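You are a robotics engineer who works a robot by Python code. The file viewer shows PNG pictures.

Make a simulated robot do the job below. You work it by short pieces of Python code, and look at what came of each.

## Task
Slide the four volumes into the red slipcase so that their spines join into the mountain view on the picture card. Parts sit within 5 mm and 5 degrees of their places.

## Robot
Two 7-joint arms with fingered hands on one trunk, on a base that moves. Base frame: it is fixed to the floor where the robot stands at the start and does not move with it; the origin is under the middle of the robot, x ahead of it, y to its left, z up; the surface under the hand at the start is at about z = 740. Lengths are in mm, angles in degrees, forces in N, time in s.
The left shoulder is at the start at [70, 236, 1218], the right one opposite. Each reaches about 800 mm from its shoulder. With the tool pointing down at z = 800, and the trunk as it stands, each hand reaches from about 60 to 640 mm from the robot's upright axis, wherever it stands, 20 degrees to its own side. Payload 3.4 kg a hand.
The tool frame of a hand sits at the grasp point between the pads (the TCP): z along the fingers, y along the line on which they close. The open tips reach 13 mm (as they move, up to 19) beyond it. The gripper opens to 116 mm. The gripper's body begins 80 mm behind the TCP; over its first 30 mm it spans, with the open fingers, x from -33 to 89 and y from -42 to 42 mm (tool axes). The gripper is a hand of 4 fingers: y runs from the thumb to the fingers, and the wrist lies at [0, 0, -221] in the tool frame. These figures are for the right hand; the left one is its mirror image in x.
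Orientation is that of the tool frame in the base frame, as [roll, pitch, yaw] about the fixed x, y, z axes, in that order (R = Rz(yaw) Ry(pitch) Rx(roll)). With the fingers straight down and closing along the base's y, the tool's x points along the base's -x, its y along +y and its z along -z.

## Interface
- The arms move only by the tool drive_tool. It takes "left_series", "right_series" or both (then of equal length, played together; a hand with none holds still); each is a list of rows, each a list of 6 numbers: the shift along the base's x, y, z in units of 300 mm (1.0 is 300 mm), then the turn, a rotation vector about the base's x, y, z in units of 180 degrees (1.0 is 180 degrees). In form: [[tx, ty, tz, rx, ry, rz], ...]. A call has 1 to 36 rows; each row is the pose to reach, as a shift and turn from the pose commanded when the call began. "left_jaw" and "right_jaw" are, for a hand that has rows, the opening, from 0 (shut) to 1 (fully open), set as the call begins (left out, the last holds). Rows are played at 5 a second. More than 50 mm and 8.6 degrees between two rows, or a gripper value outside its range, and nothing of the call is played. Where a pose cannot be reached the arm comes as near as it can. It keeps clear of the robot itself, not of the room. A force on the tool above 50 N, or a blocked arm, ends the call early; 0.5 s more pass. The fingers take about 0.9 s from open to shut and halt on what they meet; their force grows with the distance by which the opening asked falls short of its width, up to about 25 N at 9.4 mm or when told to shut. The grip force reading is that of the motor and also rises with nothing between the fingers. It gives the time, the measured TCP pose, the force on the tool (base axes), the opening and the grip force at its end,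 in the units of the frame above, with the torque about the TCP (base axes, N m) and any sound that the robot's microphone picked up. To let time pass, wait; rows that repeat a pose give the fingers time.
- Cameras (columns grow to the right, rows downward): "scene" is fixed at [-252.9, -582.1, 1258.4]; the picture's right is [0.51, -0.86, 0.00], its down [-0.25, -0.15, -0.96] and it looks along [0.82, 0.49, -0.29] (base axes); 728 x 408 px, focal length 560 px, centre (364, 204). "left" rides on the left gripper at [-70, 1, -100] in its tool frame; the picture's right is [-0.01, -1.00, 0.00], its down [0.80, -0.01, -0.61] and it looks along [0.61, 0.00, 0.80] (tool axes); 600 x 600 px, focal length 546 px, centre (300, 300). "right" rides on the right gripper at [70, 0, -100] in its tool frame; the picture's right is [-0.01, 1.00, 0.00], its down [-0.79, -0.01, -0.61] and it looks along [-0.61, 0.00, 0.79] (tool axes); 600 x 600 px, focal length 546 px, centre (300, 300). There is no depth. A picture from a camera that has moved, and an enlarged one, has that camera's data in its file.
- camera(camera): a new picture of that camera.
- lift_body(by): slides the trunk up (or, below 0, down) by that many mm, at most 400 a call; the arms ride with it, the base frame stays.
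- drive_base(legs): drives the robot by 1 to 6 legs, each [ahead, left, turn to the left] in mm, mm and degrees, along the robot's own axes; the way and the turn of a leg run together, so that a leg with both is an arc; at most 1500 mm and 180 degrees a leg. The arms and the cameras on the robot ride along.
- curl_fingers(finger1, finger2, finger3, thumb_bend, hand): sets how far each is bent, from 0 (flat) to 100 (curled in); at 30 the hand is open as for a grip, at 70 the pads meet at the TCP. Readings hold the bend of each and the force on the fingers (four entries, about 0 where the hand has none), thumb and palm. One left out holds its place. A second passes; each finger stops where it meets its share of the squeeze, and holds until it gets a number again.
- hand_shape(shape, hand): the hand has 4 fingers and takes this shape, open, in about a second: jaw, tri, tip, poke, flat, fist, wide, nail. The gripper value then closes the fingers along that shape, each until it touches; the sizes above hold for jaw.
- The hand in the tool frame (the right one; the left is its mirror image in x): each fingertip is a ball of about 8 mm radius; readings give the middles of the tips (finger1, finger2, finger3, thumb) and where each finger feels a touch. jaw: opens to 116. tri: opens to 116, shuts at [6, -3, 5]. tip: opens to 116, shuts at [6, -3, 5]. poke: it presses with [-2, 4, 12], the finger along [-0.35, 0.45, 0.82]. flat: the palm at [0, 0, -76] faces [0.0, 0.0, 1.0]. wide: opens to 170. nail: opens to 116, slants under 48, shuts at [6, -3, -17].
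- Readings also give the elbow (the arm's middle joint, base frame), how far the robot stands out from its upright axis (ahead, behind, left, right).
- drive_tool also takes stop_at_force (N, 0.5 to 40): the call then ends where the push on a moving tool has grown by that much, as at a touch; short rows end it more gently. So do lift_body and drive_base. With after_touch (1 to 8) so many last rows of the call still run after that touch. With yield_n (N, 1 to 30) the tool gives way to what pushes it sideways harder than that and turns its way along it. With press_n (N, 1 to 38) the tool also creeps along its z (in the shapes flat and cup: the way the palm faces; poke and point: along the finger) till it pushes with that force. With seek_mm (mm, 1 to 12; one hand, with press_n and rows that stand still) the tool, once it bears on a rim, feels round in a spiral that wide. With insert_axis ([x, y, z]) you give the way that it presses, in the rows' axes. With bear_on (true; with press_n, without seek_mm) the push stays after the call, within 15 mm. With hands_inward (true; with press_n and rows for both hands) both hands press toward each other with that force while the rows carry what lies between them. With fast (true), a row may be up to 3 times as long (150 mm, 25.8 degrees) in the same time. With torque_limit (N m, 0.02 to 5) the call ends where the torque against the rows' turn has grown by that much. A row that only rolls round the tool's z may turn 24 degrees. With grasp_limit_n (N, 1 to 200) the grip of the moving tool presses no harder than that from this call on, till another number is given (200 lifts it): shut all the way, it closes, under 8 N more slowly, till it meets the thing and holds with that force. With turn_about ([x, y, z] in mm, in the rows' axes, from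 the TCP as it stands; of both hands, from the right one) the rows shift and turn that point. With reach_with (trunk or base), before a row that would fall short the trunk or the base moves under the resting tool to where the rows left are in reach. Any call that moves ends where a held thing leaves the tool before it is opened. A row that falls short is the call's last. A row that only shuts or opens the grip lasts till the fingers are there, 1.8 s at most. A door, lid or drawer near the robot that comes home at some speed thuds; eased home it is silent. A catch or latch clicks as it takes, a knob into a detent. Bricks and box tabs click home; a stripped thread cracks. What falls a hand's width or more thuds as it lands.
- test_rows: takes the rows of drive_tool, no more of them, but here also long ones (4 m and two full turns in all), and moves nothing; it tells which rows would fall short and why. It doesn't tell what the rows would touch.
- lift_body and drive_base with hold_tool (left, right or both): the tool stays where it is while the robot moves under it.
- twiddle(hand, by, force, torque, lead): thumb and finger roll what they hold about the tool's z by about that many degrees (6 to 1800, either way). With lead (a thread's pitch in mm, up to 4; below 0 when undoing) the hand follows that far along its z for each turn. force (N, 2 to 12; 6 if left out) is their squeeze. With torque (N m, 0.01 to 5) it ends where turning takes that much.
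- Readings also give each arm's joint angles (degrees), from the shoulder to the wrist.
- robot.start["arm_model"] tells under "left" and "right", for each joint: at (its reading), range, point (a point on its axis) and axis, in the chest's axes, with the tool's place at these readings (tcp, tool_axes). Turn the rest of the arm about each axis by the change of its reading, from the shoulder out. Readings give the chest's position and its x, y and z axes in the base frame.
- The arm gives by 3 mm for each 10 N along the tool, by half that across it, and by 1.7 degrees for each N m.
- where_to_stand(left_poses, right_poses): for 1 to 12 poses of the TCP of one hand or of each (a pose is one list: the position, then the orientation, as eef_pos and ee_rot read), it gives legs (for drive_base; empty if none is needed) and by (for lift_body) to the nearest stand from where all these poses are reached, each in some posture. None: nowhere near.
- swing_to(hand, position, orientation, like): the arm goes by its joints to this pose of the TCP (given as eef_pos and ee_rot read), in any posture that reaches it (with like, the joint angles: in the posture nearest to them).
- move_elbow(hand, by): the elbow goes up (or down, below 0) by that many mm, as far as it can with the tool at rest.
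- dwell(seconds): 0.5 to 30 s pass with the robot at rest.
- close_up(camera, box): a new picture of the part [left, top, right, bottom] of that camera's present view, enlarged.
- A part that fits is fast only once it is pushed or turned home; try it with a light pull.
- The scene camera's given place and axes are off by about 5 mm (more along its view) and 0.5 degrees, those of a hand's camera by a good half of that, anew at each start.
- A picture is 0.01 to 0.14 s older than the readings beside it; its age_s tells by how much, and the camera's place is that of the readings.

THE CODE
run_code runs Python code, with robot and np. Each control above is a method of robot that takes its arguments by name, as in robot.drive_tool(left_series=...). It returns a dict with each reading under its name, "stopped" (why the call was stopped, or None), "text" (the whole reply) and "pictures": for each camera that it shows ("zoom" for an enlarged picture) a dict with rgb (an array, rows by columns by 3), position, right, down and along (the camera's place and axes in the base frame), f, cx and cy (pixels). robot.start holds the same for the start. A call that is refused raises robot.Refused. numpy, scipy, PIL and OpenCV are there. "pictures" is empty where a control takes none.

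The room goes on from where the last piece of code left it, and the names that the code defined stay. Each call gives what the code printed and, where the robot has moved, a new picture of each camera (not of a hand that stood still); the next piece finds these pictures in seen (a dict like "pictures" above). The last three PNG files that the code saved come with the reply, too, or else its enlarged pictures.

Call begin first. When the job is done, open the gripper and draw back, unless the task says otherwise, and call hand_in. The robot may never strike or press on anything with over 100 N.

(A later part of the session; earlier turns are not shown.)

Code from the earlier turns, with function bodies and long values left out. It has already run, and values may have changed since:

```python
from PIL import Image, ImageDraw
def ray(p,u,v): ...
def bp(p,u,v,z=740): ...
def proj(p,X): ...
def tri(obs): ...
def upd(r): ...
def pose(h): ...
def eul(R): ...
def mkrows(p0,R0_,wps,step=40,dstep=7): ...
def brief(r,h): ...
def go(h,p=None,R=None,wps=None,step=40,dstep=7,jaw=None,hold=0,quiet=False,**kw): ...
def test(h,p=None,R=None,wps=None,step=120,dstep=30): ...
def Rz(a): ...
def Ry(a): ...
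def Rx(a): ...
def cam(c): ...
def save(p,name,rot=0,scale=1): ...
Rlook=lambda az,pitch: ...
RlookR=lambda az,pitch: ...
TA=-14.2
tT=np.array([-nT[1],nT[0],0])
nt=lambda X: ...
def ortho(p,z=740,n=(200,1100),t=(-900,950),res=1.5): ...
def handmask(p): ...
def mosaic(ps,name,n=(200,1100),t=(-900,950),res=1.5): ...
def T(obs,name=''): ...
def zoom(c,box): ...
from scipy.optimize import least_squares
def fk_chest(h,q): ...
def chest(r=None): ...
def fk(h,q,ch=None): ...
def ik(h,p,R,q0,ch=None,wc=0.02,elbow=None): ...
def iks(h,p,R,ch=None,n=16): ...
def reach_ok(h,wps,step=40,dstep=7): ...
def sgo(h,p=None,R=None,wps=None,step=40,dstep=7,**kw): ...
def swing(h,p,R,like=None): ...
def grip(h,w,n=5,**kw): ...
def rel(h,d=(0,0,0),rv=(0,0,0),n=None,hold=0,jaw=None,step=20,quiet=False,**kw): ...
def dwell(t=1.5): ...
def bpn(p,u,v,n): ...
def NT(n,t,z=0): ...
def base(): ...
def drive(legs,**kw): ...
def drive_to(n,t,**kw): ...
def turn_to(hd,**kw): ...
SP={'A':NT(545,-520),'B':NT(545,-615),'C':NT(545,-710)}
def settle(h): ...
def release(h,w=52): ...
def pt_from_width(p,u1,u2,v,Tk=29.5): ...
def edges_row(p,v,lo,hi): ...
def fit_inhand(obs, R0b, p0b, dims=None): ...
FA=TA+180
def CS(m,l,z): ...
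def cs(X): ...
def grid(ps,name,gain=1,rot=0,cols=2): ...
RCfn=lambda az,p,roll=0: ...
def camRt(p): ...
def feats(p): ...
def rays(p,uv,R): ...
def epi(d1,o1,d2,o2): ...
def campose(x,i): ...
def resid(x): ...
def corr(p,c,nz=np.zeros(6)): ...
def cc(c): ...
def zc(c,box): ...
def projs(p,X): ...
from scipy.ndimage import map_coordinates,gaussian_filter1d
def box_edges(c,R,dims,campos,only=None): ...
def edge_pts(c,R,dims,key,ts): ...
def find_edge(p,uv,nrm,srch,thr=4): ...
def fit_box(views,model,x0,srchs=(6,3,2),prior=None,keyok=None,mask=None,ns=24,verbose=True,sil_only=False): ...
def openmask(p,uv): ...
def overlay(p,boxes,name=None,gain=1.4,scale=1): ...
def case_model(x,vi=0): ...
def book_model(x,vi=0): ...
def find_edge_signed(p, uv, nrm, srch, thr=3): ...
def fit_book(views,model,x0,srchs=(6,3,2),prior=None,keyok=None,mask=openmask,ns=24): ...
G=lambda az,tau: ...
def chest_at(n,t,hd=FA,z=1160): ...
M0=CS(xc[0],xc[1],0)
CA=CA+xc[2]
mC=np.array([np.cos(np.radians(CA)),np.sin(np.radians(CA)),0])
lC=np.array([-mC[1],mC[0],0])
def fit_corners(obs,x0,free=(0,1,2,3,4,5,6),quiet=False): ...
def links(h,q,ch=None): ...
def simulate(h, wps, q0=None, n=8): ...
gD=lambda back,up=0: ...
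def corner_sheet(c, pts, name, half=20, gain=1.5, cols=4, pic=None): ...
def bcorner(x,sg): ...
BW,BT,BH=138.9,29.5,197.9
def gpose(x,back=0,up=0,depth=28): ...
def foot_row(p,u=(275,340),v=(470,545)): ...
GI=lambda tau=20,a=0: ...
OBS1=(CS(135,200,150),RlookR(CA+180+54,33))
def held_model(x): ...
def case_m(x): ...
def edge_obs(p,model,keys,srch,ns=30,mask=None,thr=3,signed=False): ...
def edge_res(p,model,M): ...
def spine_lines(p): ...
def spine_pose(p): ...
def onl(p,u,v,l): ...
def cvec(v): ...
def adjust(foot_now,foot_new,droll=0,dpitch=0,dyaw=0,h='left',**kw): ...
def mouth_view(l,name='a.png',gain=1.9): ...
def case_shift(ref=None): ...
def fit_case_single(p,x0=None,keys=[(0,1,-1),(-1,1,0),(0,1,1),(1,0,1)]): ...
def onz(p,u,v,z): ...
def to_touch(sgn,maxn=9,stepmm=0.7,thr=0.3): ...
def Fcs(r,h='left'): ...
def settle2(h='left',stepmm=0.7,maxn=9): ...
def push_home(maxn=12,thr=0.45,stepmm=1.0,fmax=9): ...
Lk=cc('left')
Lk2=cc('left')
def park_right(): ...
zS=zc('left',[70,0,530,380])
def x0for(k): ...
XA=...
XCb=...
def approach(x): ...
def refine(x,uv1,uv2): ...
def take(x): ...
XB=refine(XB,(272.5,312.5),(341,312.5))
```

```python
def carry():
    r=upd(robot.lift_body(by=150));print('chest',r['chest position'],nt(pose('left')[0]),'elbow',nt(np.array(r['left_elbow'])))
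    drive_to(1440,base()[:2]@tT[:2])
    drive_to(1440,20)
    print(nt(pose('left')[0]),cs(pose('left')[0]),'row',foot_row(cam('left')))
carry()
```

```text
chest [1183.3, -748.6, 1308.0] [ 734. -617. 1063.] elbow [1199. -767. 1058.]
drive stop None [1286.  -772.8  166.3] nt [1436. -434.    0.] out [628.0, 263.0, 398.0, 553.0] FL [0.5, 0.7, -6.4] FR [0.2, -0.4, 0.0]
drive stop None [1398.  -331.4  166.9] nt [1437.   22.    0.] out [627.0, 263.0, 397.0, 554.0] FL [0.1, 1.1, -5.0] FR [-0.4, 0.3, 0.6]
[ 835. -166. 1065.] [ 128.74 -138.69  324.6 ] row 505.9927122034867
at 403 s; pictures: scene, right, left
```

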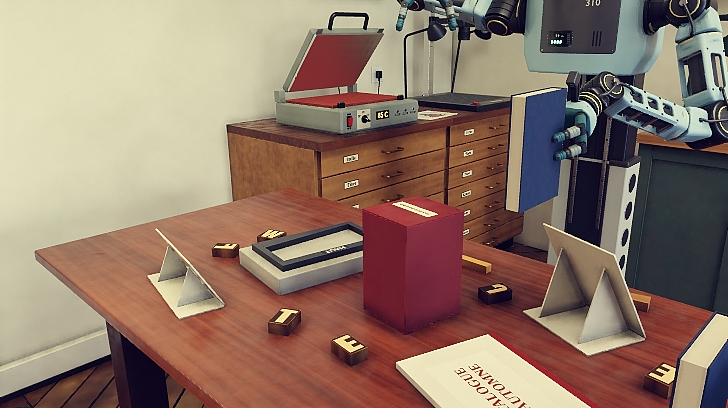

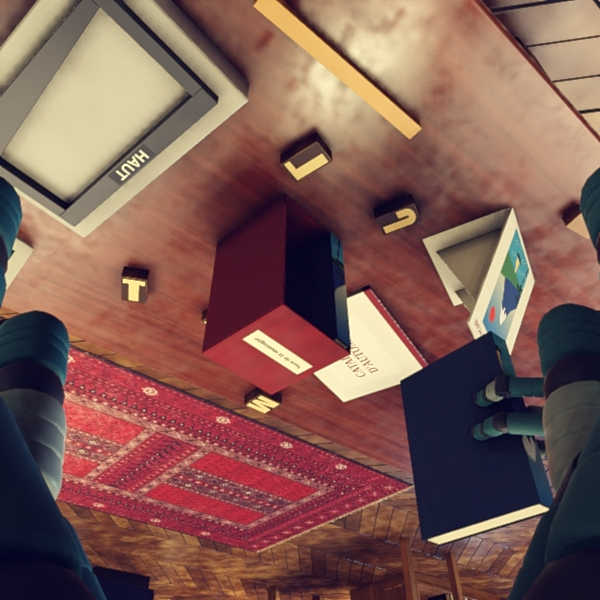

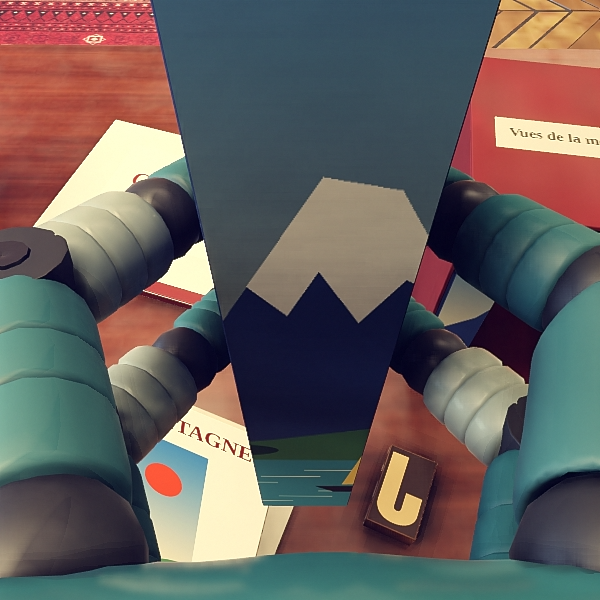

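```python
def to_lane(l):
    Rtop=cc('right')
    sgo('left',CS(165,l,322),GI(19),step=20,dstep=3)
    r=upd(robot.lift_body(by=-150));print('chest',r['chest position'],cs(pose('left')[0]))
    sgo('right',wps=[(CS(200,300,330),RlookR(CA+180+54,10)),OBS1],step=30,dstep=6,hold=2)
    return Rtop
Rtop=to_lane(3)
O1=cc('right')
def fit_case_multi(views):
    xk=np.zeros(4)
    for sr in(7,4,2.5,2):
        Ms=[edge_obs(p,case_m(xk),keys,sr,mask=openmask) for p,keys in views]
        xk=least_squares(lambda x:np.concatenate([edge_res(p,case_m(x),M) for (p,_),M in zip(views,Ms)]+[x/[5,5,2,2]]),xk,loss='cauchy',f_scale=.7).x
    return xk
vw=[(O1,[(0,1,-1),(-1,1,0),(0,1,1)]),(Rtop,[(0,1,-1),(-1,1,0),(-1,0,1),(0,-1,1),(0,1,1)]),(Lk,[(1,0,-1),(1,1,0),(1,-1,0)]),(Lk2,[(1,0,-1),(1,1,0),(1,-1,0)])]
xk=fit_case_multi(vw);print(xk)
ims=[overlay(p,[case_m(xk)]) for p,_ in vw];o=Image.new('RGB',(1200,1200));[o.paste(m,(600*(i%2),600*(i//2))) for i,m in enumerate(ims)];o.save('a.png')
bot,ro,pi=spine_pose(cc('left'))
```

```text
left t 404.7 stop None pos [857.3, -248.5, 1060.6] rot [-179.7, 70.8, -22.4] F [0.1, 0.1, -5.7] M [-0.1, -0.24, 0.0] w 24.1 g 25.1 J [6.3, 10.8, -39.0, 115.8, -27.8, -54.1, 130.0] elb [1214.5, -569.9, 1039.2]
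chest [1393.5, -332.7, 1160.2] [165.92   4.21 172.9 ]
right t 410.0 stop None pos [905.4, -57.9, 890.3] rot [-179.8, 32.8, 31.9] F [0.1, -1.2, 0.3] M [0.0, 0.0, -0.02] w 114.3 g 0.1 J [94.4, 56.3, -109.9, 107.1, -97.7, 41.3, 98.7] elb [1258.0, 157.4, 1168.2]
[-2.8  -1.75 -0.46 -0.69]
spine: foot [194.74   4.46  72.74] roll 0.23 pitch -1.23 row 508.9 34 37
at 410 s; pictures: scene, right, left, a.png
```

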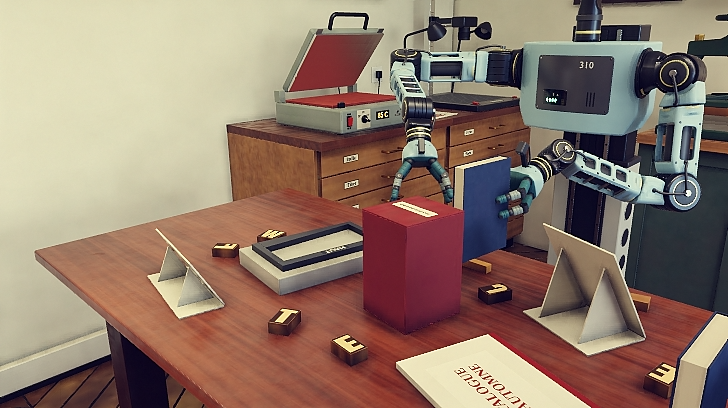

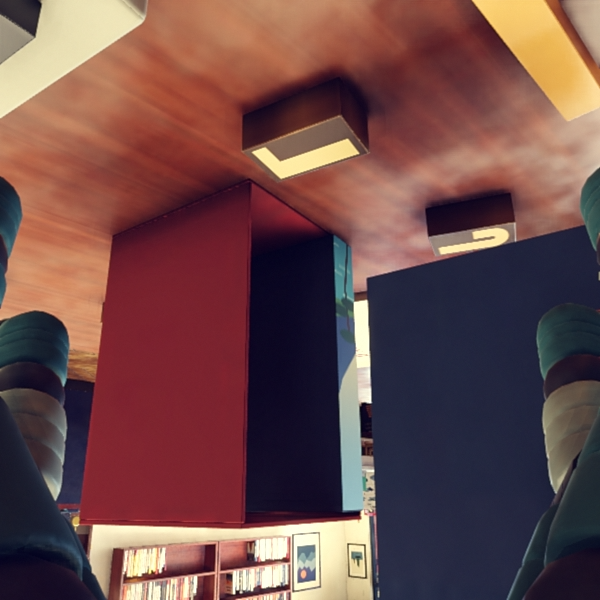

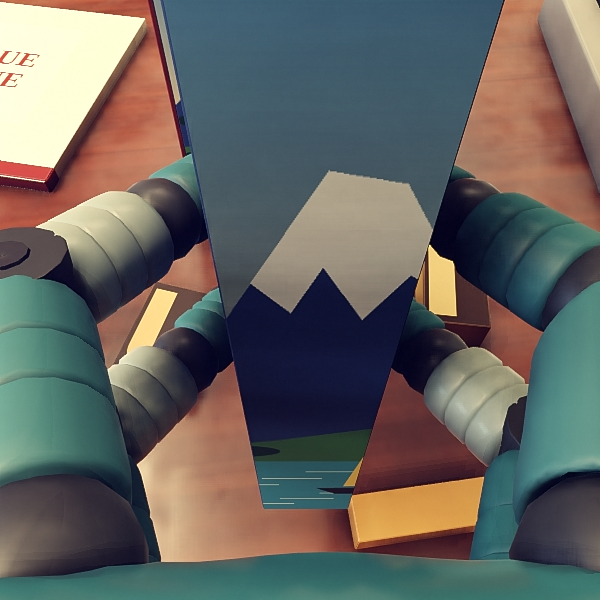

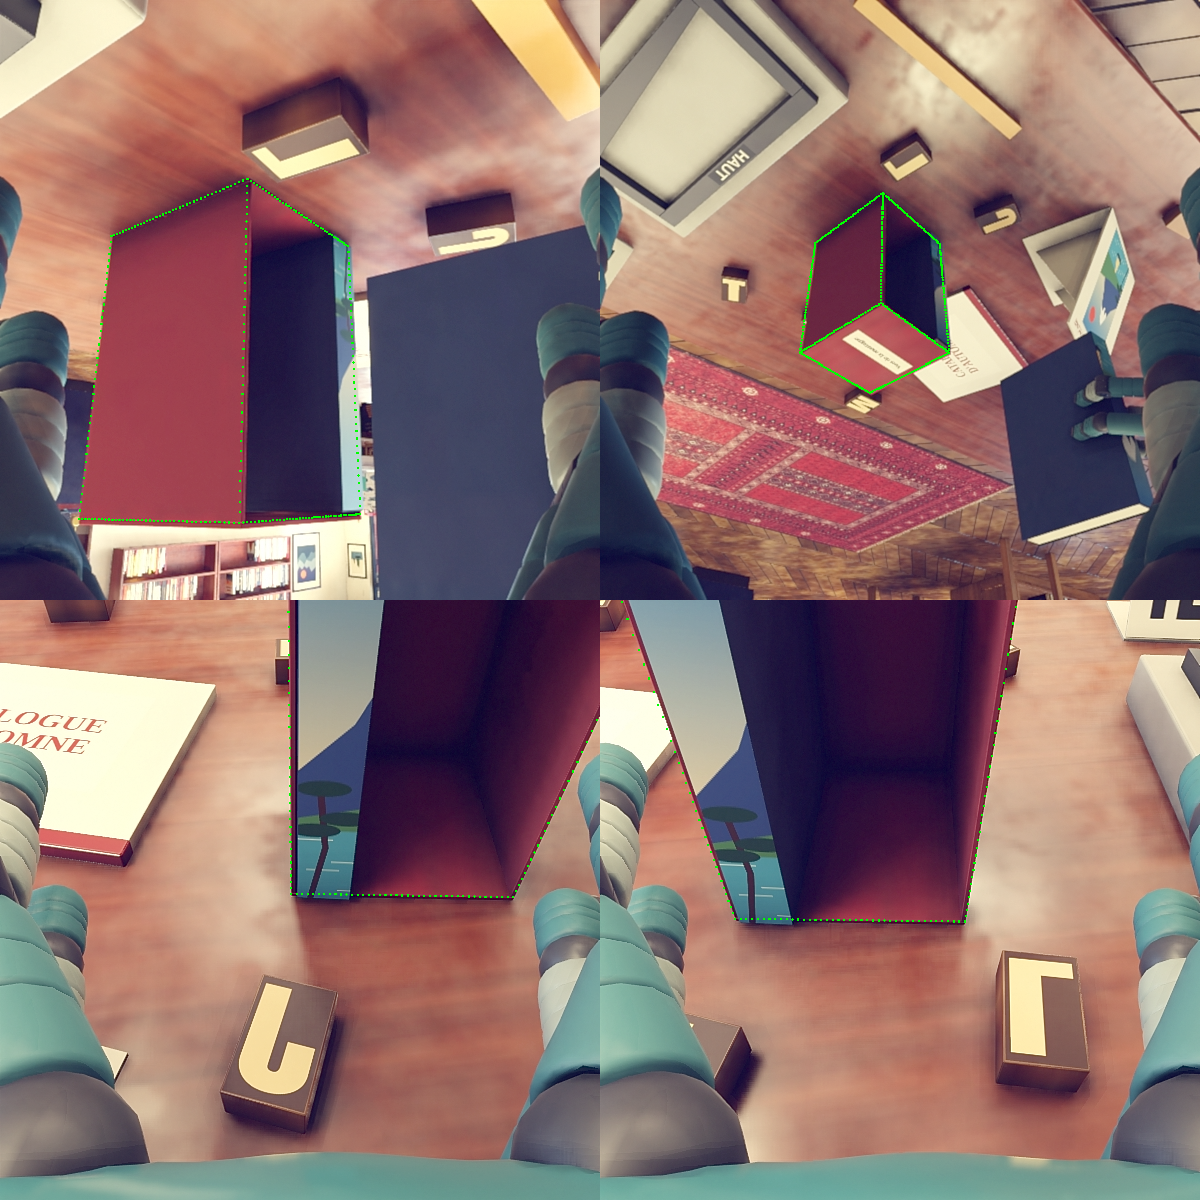

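```python
def setframe(dm,dl,da):
    global M0,CA,mC,lC
    M0=CS(dm,dl,0);CA=CA+da;mC=np.array([np.cos(np.radians(CA)),np.sin(np.radians(CA)),0]);lC=np.array([-mC[1],mC[0],0]);print('frame',M0,CA)
setframe(-2.8,-1.4,-0.6)
def hand_yaw():
    y=pose('left')[1][:,1];return (np.degrees(np.arctan2(y[1],y[0]))-CA)%180-90
def to_mouth(l):
    bot,ro,pi=spine_pose(cc('left'));print('hand yaw',hand_yaw())
    adjust(bot,[156,l,30],-ro,-pi,-hand_yaw(),step=8,hold=2)
    bot,ro,pi=spine_pose(cc('left'))
    r=adjust(bot,[154,l,9],-ro*.8,-pi*.8,step=5,hold=3,stop_at_force=4);assert not r['stopped']
    bot,ro,pi=spine_pose(cc('left'))
    r=rel('left',cvec([147-bot[0],l-bot[1],5.5-bot[2]]),n=5,hold=3,stop_at_force=3);assert not r['stopped']
    bot,ro,pi=spine_pose(cc('left'));print('hand yaw',hand_yaw())
    return bot,ro,pi
REF2=zoom('scene',[340,185,480,345])
bot,ro,pi=to_mouth(2)
O1,ZZ=mouth_view(bot[1]+15);save(O1,'b.png',180)
```

```text
frame [ 699.11 -189.    740.  ] -23.03548115802369
spine: foot [197.48   7.93  72.77] roll 0.24 pitch -1.23 row 508.9 34 37
hand yaw 0.3521679669379836
left t 412.2 stop None pos [820.5, -237.1, 868.0] rot [179.4, 72.2, -23.2] F [0.4, 0.8, -5.2] M [-0.1, -0.2, 0.01] w 24.1 g 24.9 J [9.6, 8.8, -38.0, 101.4, -31.9, -43.3, 136.1] elb [1202.4, -557.8, 895.1]
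spine: foot [157.09   1.66  29.03] roll -0.18 pitch -0.15 row 509.2 32 37
left t 413.9 stop None pos [816.7, -236.9, 848.9] rot [179.5, 72.2, -23.1] F [0.3, -1.3, -5.5] M [-0.11, -0.23, -0.02] w 24.1 g 25.1 J [8.7, 7.9, -37.3, 97.9, -34.6, -39.9, 138.1] elb [1207.7, -550.9, 897.1]
spine: foot [154.3    1.56   9.24] roll -0.17 pitch -0.08 row 509.3 24 36
left t 415.7 stop None pos [810.4, -233.4, 844.7] rot [179.5, 72.2, -23.1] F [0.5, -0.1, -5.1] M [-0.11, -0.22, 0.0] w 24.1 g 24.9 J [9.7, 6.9, -37.1, 95.5, -35.0, -38.8, 138.5] elb [1203.0, -548.5, 892.4]
spine: foot [146.11   3.28   6.18] roll -0.14 pitch -0.10 row 509.4 23 36
hand yaw 0.4115469837023369
at 416 s; pictures: scene, left, a.png, b.png
```

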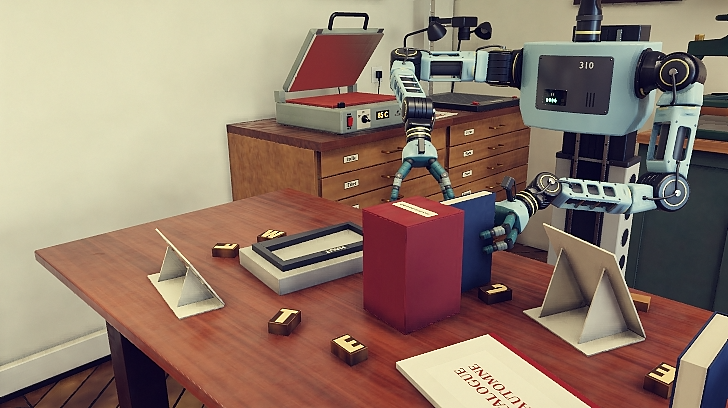

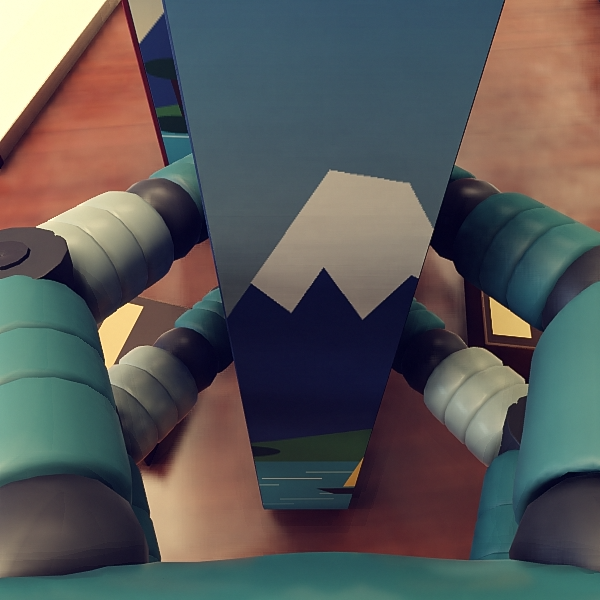

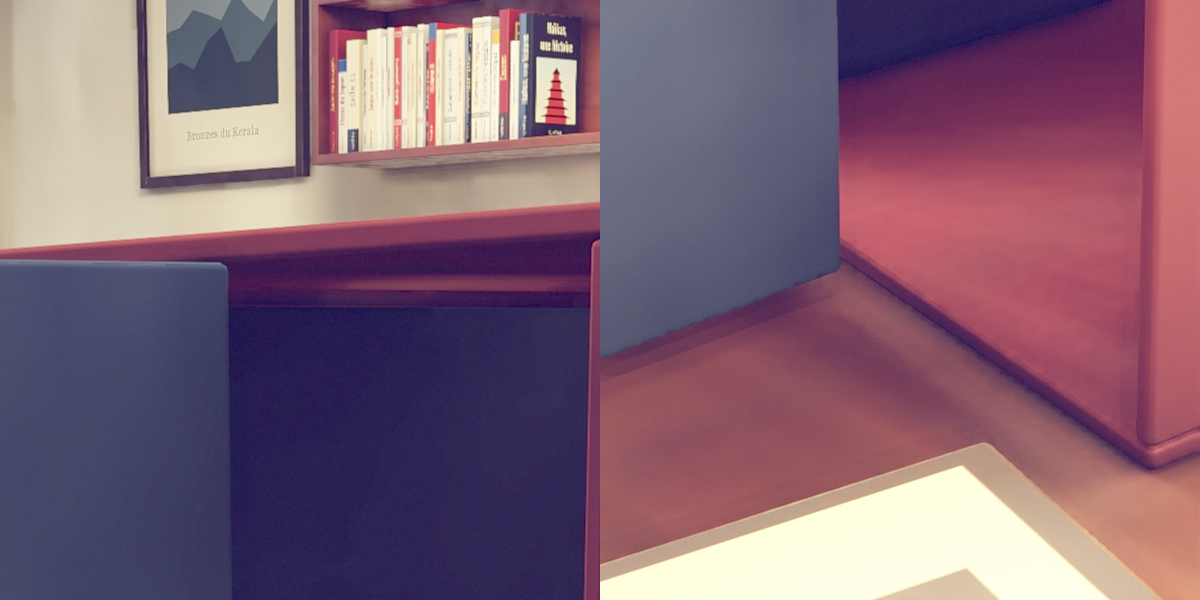

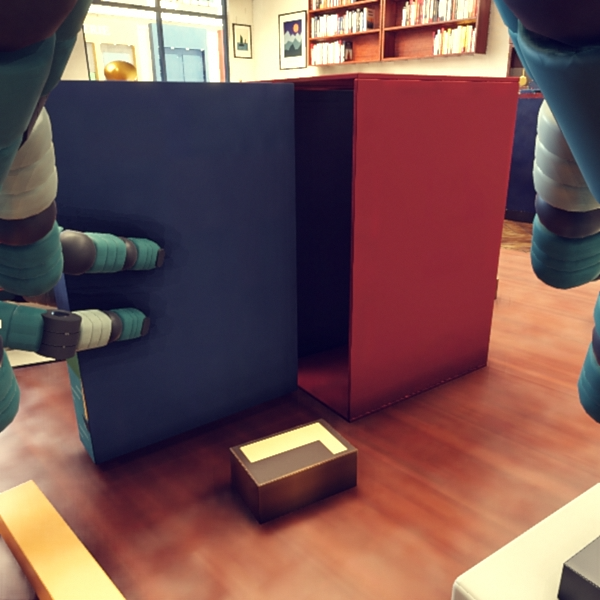

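```python
rel('left',cvec([0,0,-0.4]),n=1,hold=2,quiet=True)
r=rel('left',cvec([-30,0,0]),n=10,hold=3,stop_at_force=2.5);print(Fcs(r))
bot,ro,pi=spine_pose(cc('left'));case_shift()
O1,ZZ=mouth_view(bot[1]+15)
for uv in[(600,214)]: pass
```

```text
left t 419.4 stop None pos [783.1, -220.3, 843.9] rot [179.5, 72.2, -23.1] F [-0.2, 0.1, -5.1] M [-0.06, -0.21, 0.02] w 24.2 g 25.3 J [15.3, 4.7, -36.9, 88.4, -33.5, -37.4, 138.7] elb [1182.0, -531.7, 900.6]
[-0.31 -0.12 -5.51]
spine: foot [115.72   2.25   5.31] roll -0.70 pitch 0.04 row 509.9 29 37
case shift (m,l) at label ends [[0.1, 0.1, 1.0], [-0.1, -0.1, 1.0]]
at 419 s; pictures: scene, left, a.png
```

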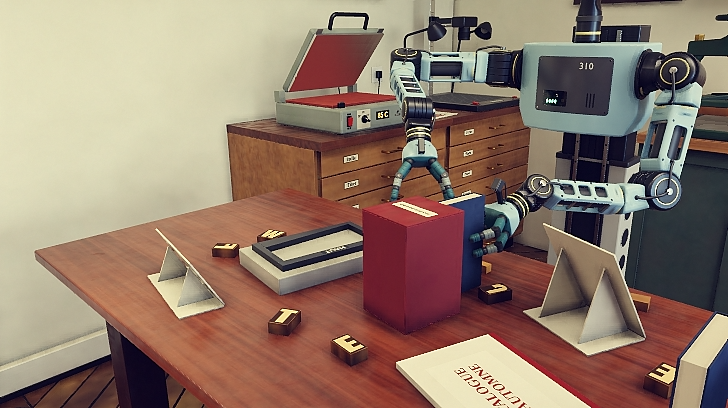

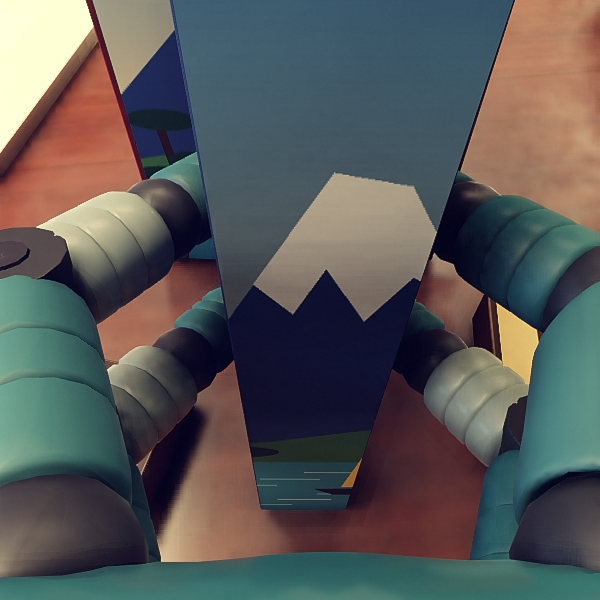

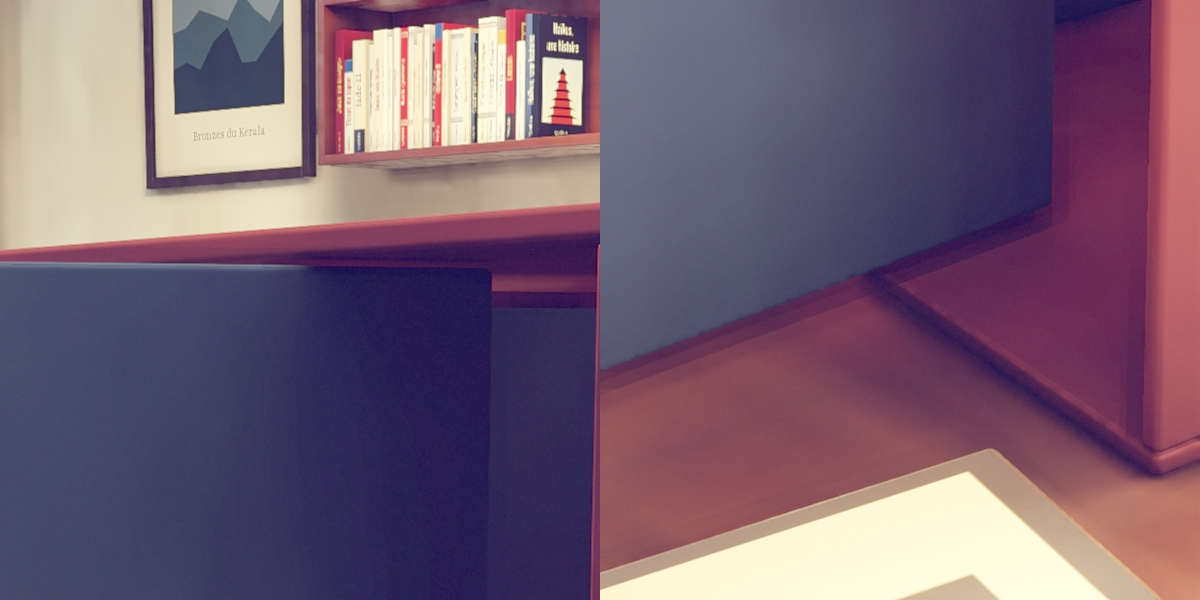

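```python
r=rel('left',cvec([-57,0,0]),n=15,hold=3,stop_at_force=2.5);print(Fcs(r))
bot,ro,pi=spine_pose(cc('left'));case_shift()
O1,ZZ=mouth_view(bot[1]+15);save(O1,'b.png',180)
def cover_yaw(l,z=5.0,m0=-30,m1=50):
    # bottom edge of the held book's right cover, seen by the right camera, laid on the plane z
    p=cc('right');u,v=projs(p,CS((m0+m1)/2,l,z));zz=zc('right',[u-75,v-75,u+75,v+75])
    ms=np.linspace(m0,m1,25);uv=projs(zz,np.array([CS(m,l,z) for m in ms]));d=uv[-1]-uv[0];n_=np.array([-d[1],d[0]])/np.linalg.norm(d)
    if n_@(projs(zz,CS(0,l,z-10))-projs(zz,CS(0,l,z)))<0:n_=-n_
    q,ok=find_edge_signed(zz,uv,np.tile(n_,(25,1)),22,thr=0.6)
    P=np.array([onz(zz,*x,z) for x in q[ok]]);w=np.ones(len(P))
    for _ in range(6):
        k=np.polyfit(P[:,0],P[:,1],1,w=w);e=P[:,1]-np.polyval(k,P[:,0]);w=1/np.sqrt(1+(e/.3)**2)
    print('cover: l at mouth %.2f yaw %.2f n %d rms %.2f'%(k[1],np.degrees(np.arctan(k[0])),len(P),np.median(np.abs(e))));return k[1],np.degrees(np.arctan(k[0]))
cover_yaw(bot[1]+15)
```

```text
left t 423.2 stop None pos [729.3, -199.8, 843.2] rot [179.5, 72.2, -23.1] F [0.8, -0.4, -5.7] M [-0.07, -0.21, -0.02] w 24.3 g 25.0 J [26.1, -0.2, -35.8, 71.9, -33.1, -32.1, 140.8] elb [1141.8, -500.0, 921.2]
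[-0.02 -0.11 -5.71]
spine: foot [58.74  1.87  4.9 ] roll -0.47 pitch -0.02 row 509.7 38 37
case shift (m,l) at label ends [[-0.0, 0.2, 0.99], [-0.2, -0.0, 0.99]]
cover: l at mouth 18.60 yaw 4.42 n 25 rms 0.76
at 423 s; pictures: scene, left, a.png, b.png
```

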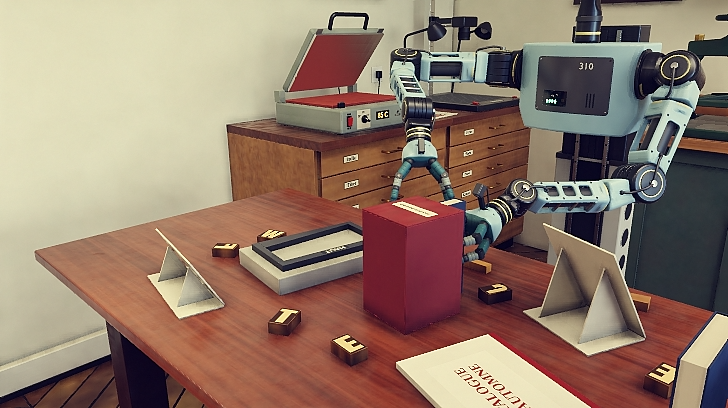

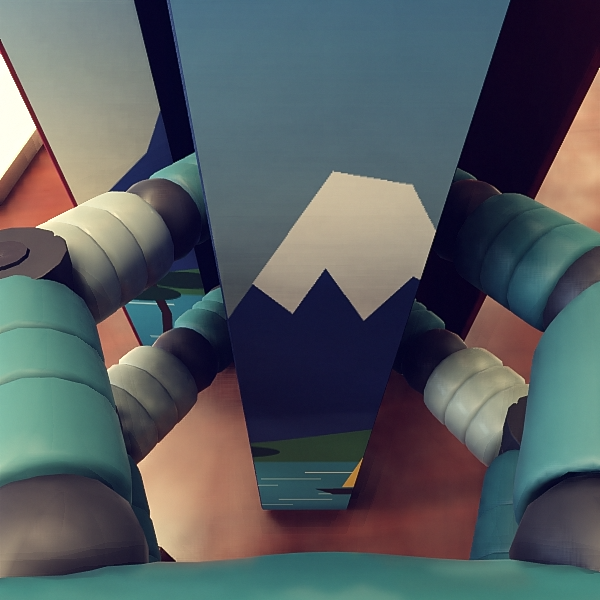

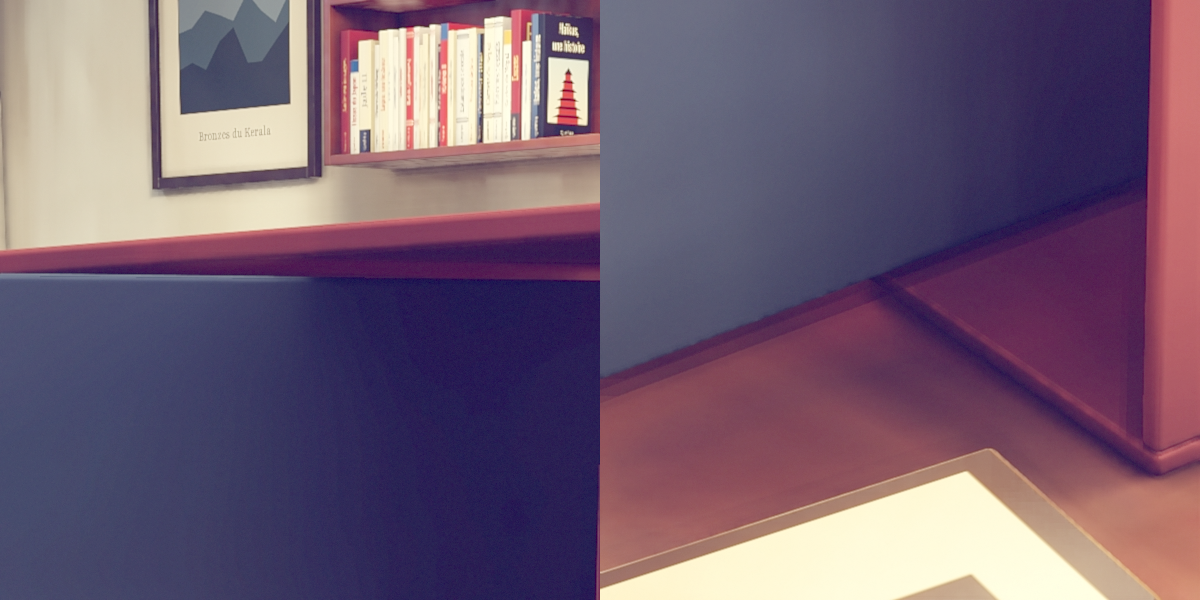

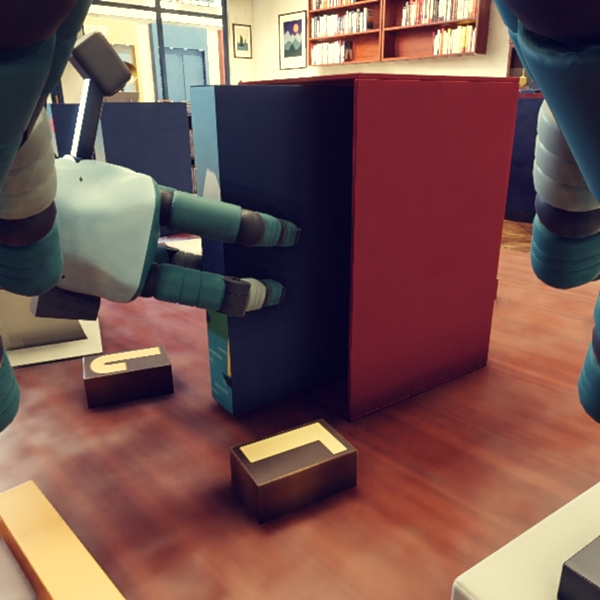

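```python
def edge_manual(z,pts,zz=4.5):
    P=np.array([onz(z,600-(u-600),600-v,zz) for u,v in pts]);k=np.polyfit(P[:,0],P[:,1],1);print(P,'l at mouth %.2f yaw %.2f'%(k[1],np.degrees(np.arctan(k[0]))))
edge_manual(ZZ[1],[(600,376),(870,275),(1145,174)])
for uv in[(885,278),(1150,452)]: print('lip top',onz(ZZ[1],1200-uv[0],600-uv[1],3.5))
# finer view of that edge, in the blue channel
a=np.asarray(ZZ[1]['rgb']).astype(float)[::-1,::-1];q=a[...,2]/(a[...,0]+8)
Image.fromarray(np.clip((q-0.3)*200,0,255).astype(np.uint8)).save('a.png')
for u in(20,120,220,330,430,520):
    c=q[:,u-6:u+7].mean(1);v0=int(376-u*0.3706);seg=gaussian_filter1d(c,2,order=1)[v0-20:v0+20];v=v0-20+seg.argmin()+.5;print(u,v,onz(ZZ[1],600-u-.5,600-v,4.5))
```

```text
[[ 40.93  13.8    4.5 ]
 [  3.18  13.11   4.5 ]
 [-39.69  12.71   4.5 ]] l at mouth 13.18 yaw 0.77
lip top [ 1.12 13.29  3.5 ]
lip top [ 0.7  61.28  3.5 ]
20 371.5 [38.57 14.34  4.5 ]
120 334.5 [25.05 14.18  4.5 ]
220 296.5 [10.82 13.82  4.5 ]
330 265.5 [-3.95 15.54  4.5 ]
430 228.5 [-19.23  15.39   4.5 ]
520 195.5 [-33.51  15.32   4.5 ]
at 423 s; pictures: a.png
```

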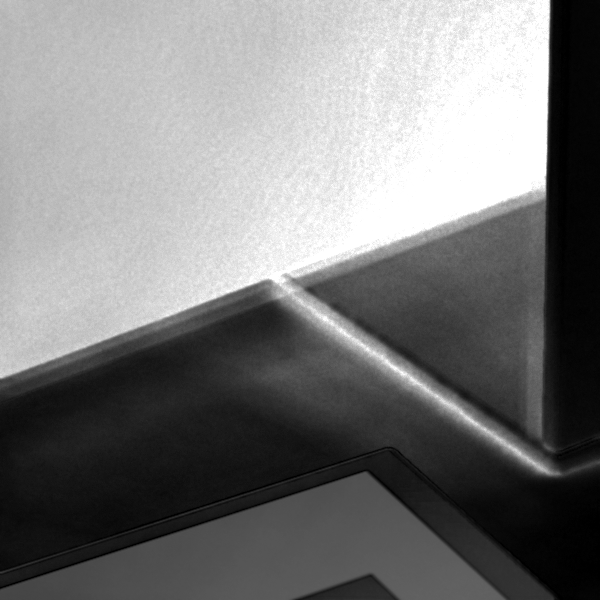

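```python
rel('left',cvec([0,-8.5,0.4]),cvec([0.4,0,0]),n=5,hold=3,stop_at_force=2.5)
def to_touch(sgn,maxn=9,stepmm=0.7,thr=0.4,fmax=2.6):
    import io,contextlib
    def q():
        with contextlib.redirect_stdout(io.StringIO()): return np.array(case_shift())[:,:2]
    s0=q()
    for i in range(maxn):
        r=rel('left',cvec([0,sgn*stepmm,0]),n=1,hold=3,quiet=True)
        sh=q()-s0;F=Fcs(r)
        print(i,'tcp',cs(pose('left')[0]),'F',F,'M',r['left_moment'],'case',sh.ravel())
        if np.abs(sh).max()>thr or -sgn*F[1]>fmax: break
to_touch(-1,maxn=12)
bot,ro,pi=spine_pose(cc('left'))
O1,ZZ=mouth_view(bot[1]+15)
```

```text
left t 425.0 stop None pos [726.4, -207.7, 844.0] rot [-178.8, 72.4, -21.5] F [0.6, -0.3, -5.9] M [-0.05, -0.19, 0.05] w 24.3 g 24.9 J [25.8, 1.0, -35.3, 72.8, -31.7, -31.4, 140.4] elb [1141.5, -504.7, 922.4]
0 tcp [ 32.38  -6.66 104.  ] F [-0.01  0.17 -5.86] M [-0.08, -0.2, -0.01] case [0. 0. 0. 0.]
1 tcp [ 32.26  -7.15 103.5 ] F [-0.08  0.   -6.05] M [-0.1, -0.21, -0.01] case [0. 0. 0. 0.]
2 tcp [ 31.74  -9.   103.4 ] F [-0.13 -0.35 -5.66] M [-0.06, -0.2, 0.04] case [0. 0. 0. 0.]
3 tcp [ 32.47  -8.15 104.2 ] F [ 0.17  0.01 -5.66] M [-0.08, -0.23, -0.04] case [0. 0. 0. 0.]
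4 tcp [ 32.35  -8.63 104.7 ] F [ 0.07  0.25 -5.68] M [-0.11, -0.22, 0.0] case [-0.2  0.1 -0.1  0. ]
5 tcp [ 32.2  -10.33 104.7 ] F [ 0.4  -0.06 -5.55] M [-0.07, -0.27, 0.01] case [-0.2  0.1 -0.1  0. ]
6 tcp [ 31.06  -9.94 104.3 ] F [ 0.25  0.06 -5.95] M [-0.08, -0.2, -0.01] case [-0.2  0.2 -0.1  0.1]
7 tcp [ 31.45 -11.62 104.  ] F [-0.27  0.42 -5.68] M [-0.14, -0.18, 0.0] case [-0.4 -0.1 -0.1  0.1]
8 tcp [ 31.45 -11.62 104.  ] F [ 0.14  0.02 -5.58] M [-0.09, -0.24, -0.04] case [-0.4 -0.1 -0.1  0.1]
9 tcp [ 32.81 -12.02 104.7 ] F [-0.14  0.72 -5.68] M [-0.08, -0.2, -0.09] case [-0.4 -0.1 -0.1  0.1]
10 tcp [ 32.81 -12.02 104.6 ] F [-0.08  0.96 -5.25] M [-0.07, -0.21, -0.09] case [-0.4 -0.1 -0.1  0.1]
11 tcp [ 29.88 -14.57 105.2 ] F [-0.01  1.08 -5.35] M [-0.16, -0.22, -0.11] case [-0.4 -0.1 -0.1  0.1]
spine: foot [ 57.49 -13.13   5.76] roll 0.06 pitch 0.11 row 510.2 43 37
at 436 s; pictures: scene, left, a.png
```

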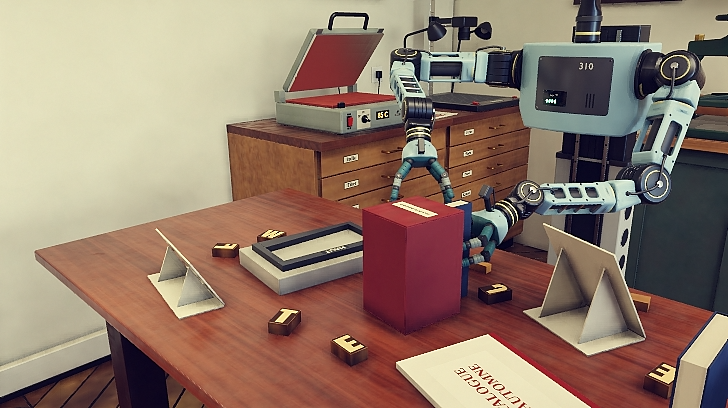

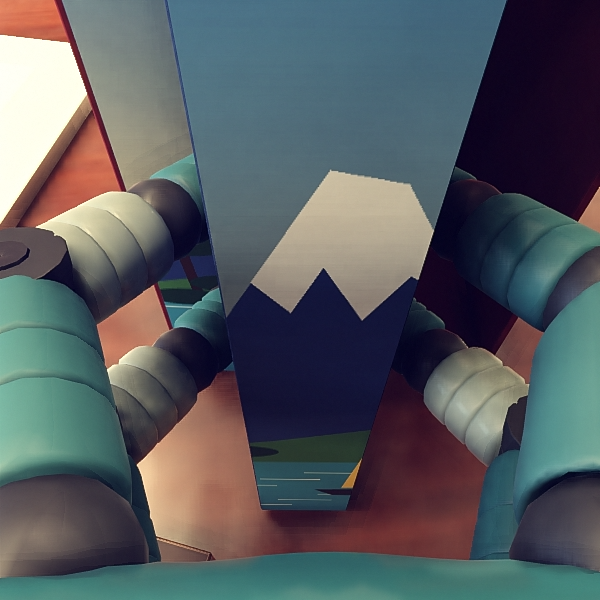

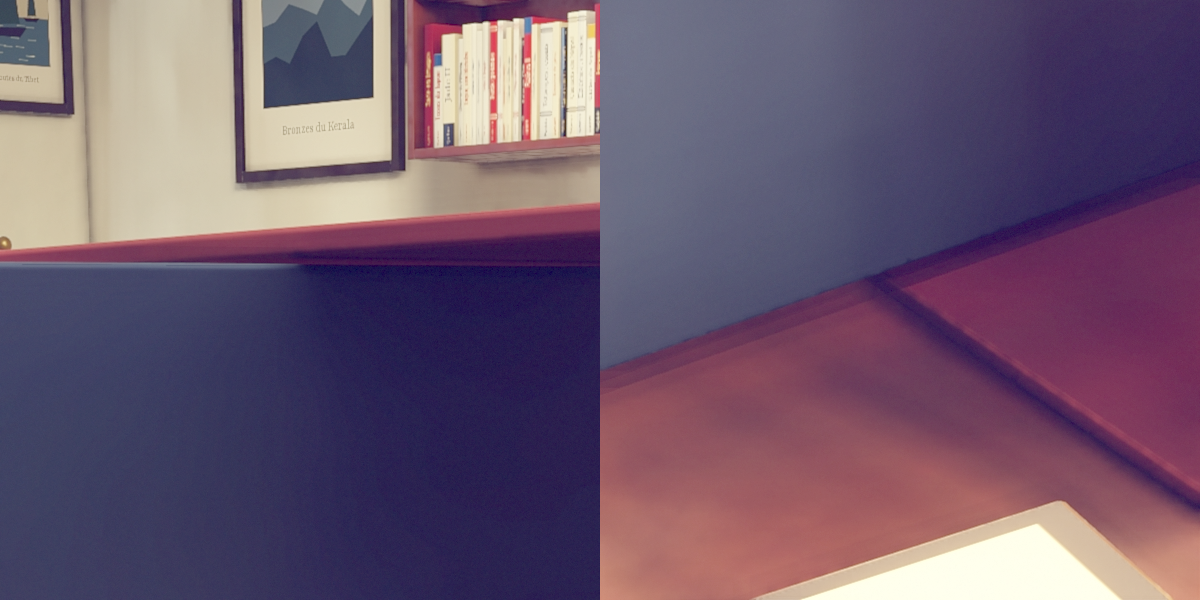

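```python
to_touch(-1,maxn=8,thr=0.5)
bot,ro,pi=spine_pose(cc('left'))
O1,ZZ=mouth_view(bot[1]+15)
```

```text
0 tcp [ 32.04 -14.3  104.8 ] F [ 0.26  1.71 -5.19] M [-0.12, -0.22, -0.17] case [0. 0. 0. 0.]
1 tcp [ 32.61 -14.61 105.2 ] F [-0.42  1.81 -5.8 ] M [-0.12, -0.25, -0.2] case [ 0.   0.   0.  -0.1]
2 tcp [ 30.94 -14.77 105.5 ] F [-0.45  1.81 -5.98] M [-0.13, -0.22, -0.2] case [ 0.   0.   0.  -0.1]
3 tcp [ 30.78 -15.93 106.1 ] F [ 0.87  2.07 -6.  ] M [-0.13, -0.22, -0.25] case [-0.1  0.1 -0.2 -0.2]
4 tcp [ 31.12 -15.46 106.3 ] F [-0.13  1.92 -5.13] M [-0.12, -0.21, -0.21] case [ 0.   0.  -0.1 -0.3]
5 tcp [ 31.21 -15.42 106.2 ] F [-0.17  1.81 -5.23] M [-0.11, -0.18, -0.24] case [ 0.   0.  -0.1 -0.3]
6 tcp [ 31.55 -16.47 104.7 ] F [-0.02  2.8  -5.03] M [-0.11, -0.2, -0.25] case [ 0.1 -0.1  0.  -0.4]
spine: foot [ 58.18 -17.69   6.06] roll 0.11 pitch -0.04 row 510.7 43 37
at 442 s; pictures: scene, left, a.png
```

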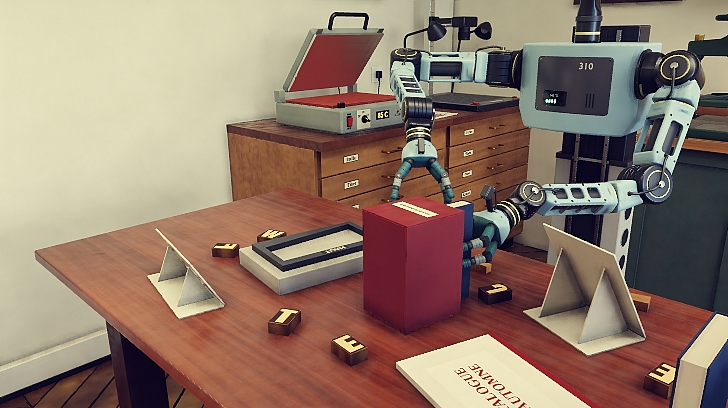

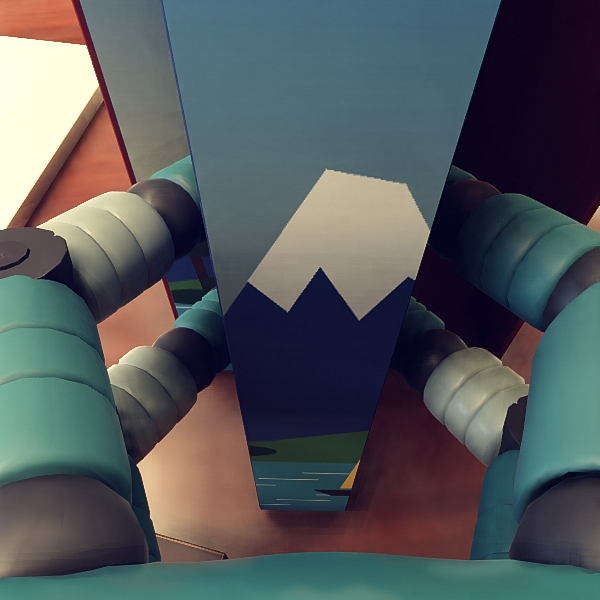

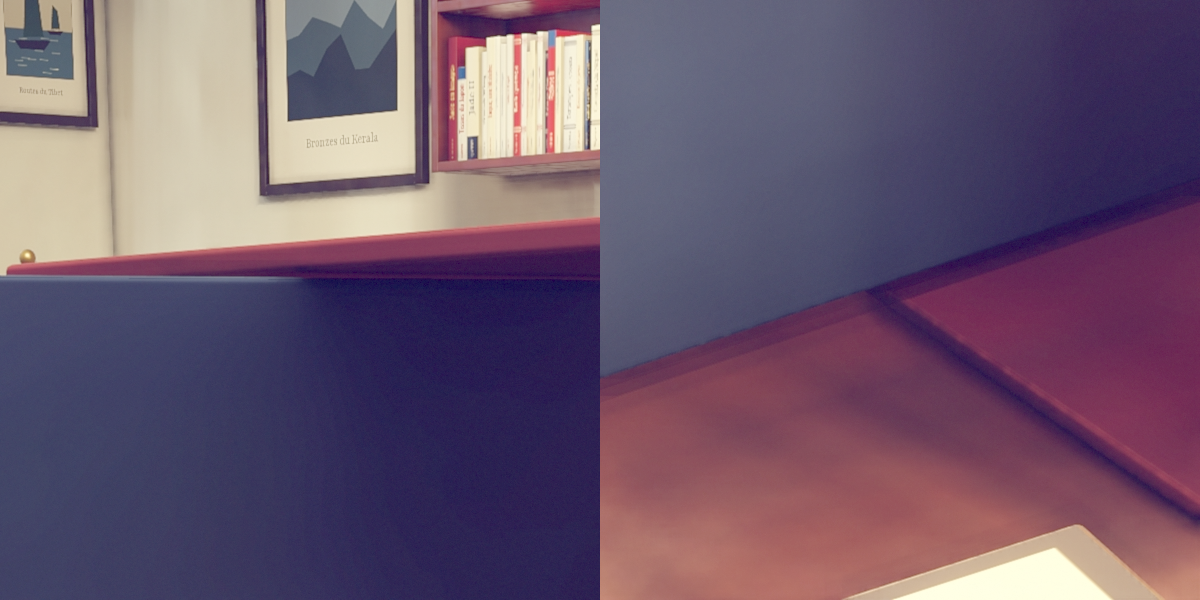

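```python
def cover_edge(z,l,zz=5.0,ms=(40,30,20,12,-12,-20,-30,-40,-48),show=None):
    a=np.asarray(z['rgb']).astype(float);q=np.log((a[...,2]+3)/(a[...,0]+3));P=[]
    for m in ms:
        uv=projs(z,CS(m,l,zz));d=projs(z,CS(m+1,l,zz))-uv;d/=np.linalg.norm(d);n_=np.array([-d[1],d[0]])
        if n_@(projs(z,CS(m,l,zz-5))-uv)<0:n_=-n_
        if min(uv)<15 or max(uv)>585: continue
        ss=np.arange(-35,36.);pts=uv+ss[:,None,None]*n_+np.arange(-12,13)[None,:,None]*d-.5
        pr=map_coordinates(q,[pts[...,1],pts[...,0]],order=1,mode='nearest').mean(1);g=-gaussian_filter1d(pr,1.5,order=1)
        pk=[k for k in range(1,70) if g[k]>=g[k-1] and g[k]>g[k+1] and g[k]>0.35*g.max()]
        if pk:P.append(onz(z,*(uv+ss[pk[0]]*n_),zz))
    P=np.array(P);w=np.ones(len(P))
    for _ in range(8):
        k=np.polyfit(P[:,0],P[:,1],1,w=w);e=P[:,1]-np.polyval(k,P[:,0]);w=1/np.sqrt(1+(e/.2)**2)
    print(P[:,:2].round(1).tolist(),'\nl at mouth %.2f yaw %.2f'%(k[1],np.degrees(np.arctan(k[0]))))
    if show: Image.fromarray(np.clip((q[::-1,::-1]+1.2)*110,0,255).astype(np.uint8)).save(show)
    return k[1],np.degrees(np.arctan(k[0]))
cover_edge(ZZ[1],-3,show='a.png')
for uv in[(885,292),(1200,497)]: print('lip top',onz(ZZ[1],1200-uv[0],600-uv[1],3.5))
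```

```text
[[39.7, -3.9], [29.7, -3.7], [19.8, -3.4], [11.8, -3.4], [-10.8, -0.7], [-18.6, -0.5], [-28.4, -0.2], [-39.9, -2.8]] 
l at mouth -1.81 yaw -3.44
lip top [ 2.69 -3.92  3.5 ]
lip top [ 1.98 55.51  3.5 ]
at 442 s; pictures: a.png
```

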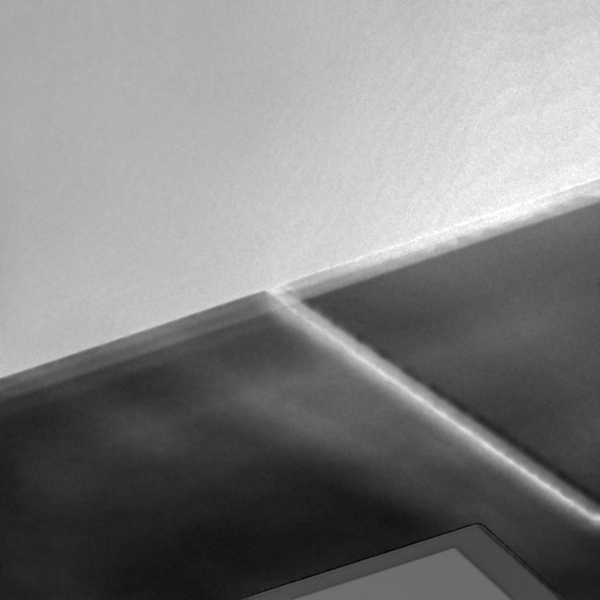

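```python
import io,contextlib
def qshift():
    with contextlib.redirect_stdout(io.StringIO()): return np.array(case_shift())[:,:2]
def yaw_about(m,l,da):
    p=pose('left')[0];c=CS(m,l,0);c[2]=p[2];d=Rz(da)@(p-c)+c-p
    return rel('left',d,[0,0,da],n=1,hold=3,quiet=True)
s0=qshift()
for i in range(5):
    r=yaw_about(0,-17,0.4);sh=qshift()-s0
    print(i,cs(pose('left')[0]),'yaw',round(hand_yaw(),2),'F',Fcs(r),'M',r['left_moment'],'case',sh.ravel())
    if np.abs(sh).max()>0.7:break
bot,ro,pi=spine_pose(cc('left'))
O1,ZZ=mouth_view(bot[1]+15);cover_edge(ZZ[1],-3,show='a.png')
```

```text
0 [ 31.06 -17.11 104.3 ] yaw 0.52 F [-0.42  2.32 -5.17] M [-0.06, -0.21, -0.3] case [ 1.3 -0.6  0.5 -2.1]
spine: foot [ 58.33 -17.57   5.66] roll 0.48 pitch 0.08 row 510.1 43 37
[[39.8, -3.4], [29.8, -3.4], [19.8, -3.4], [11.8, -3.4], [-12.0, -3.0], [-20.0, -3.0], [-28.7, -0.7], [-40.0, -3.0]] 
l at mouth -3.22 yaw -0.42
at 443 s; pictures: scene, a.png
```

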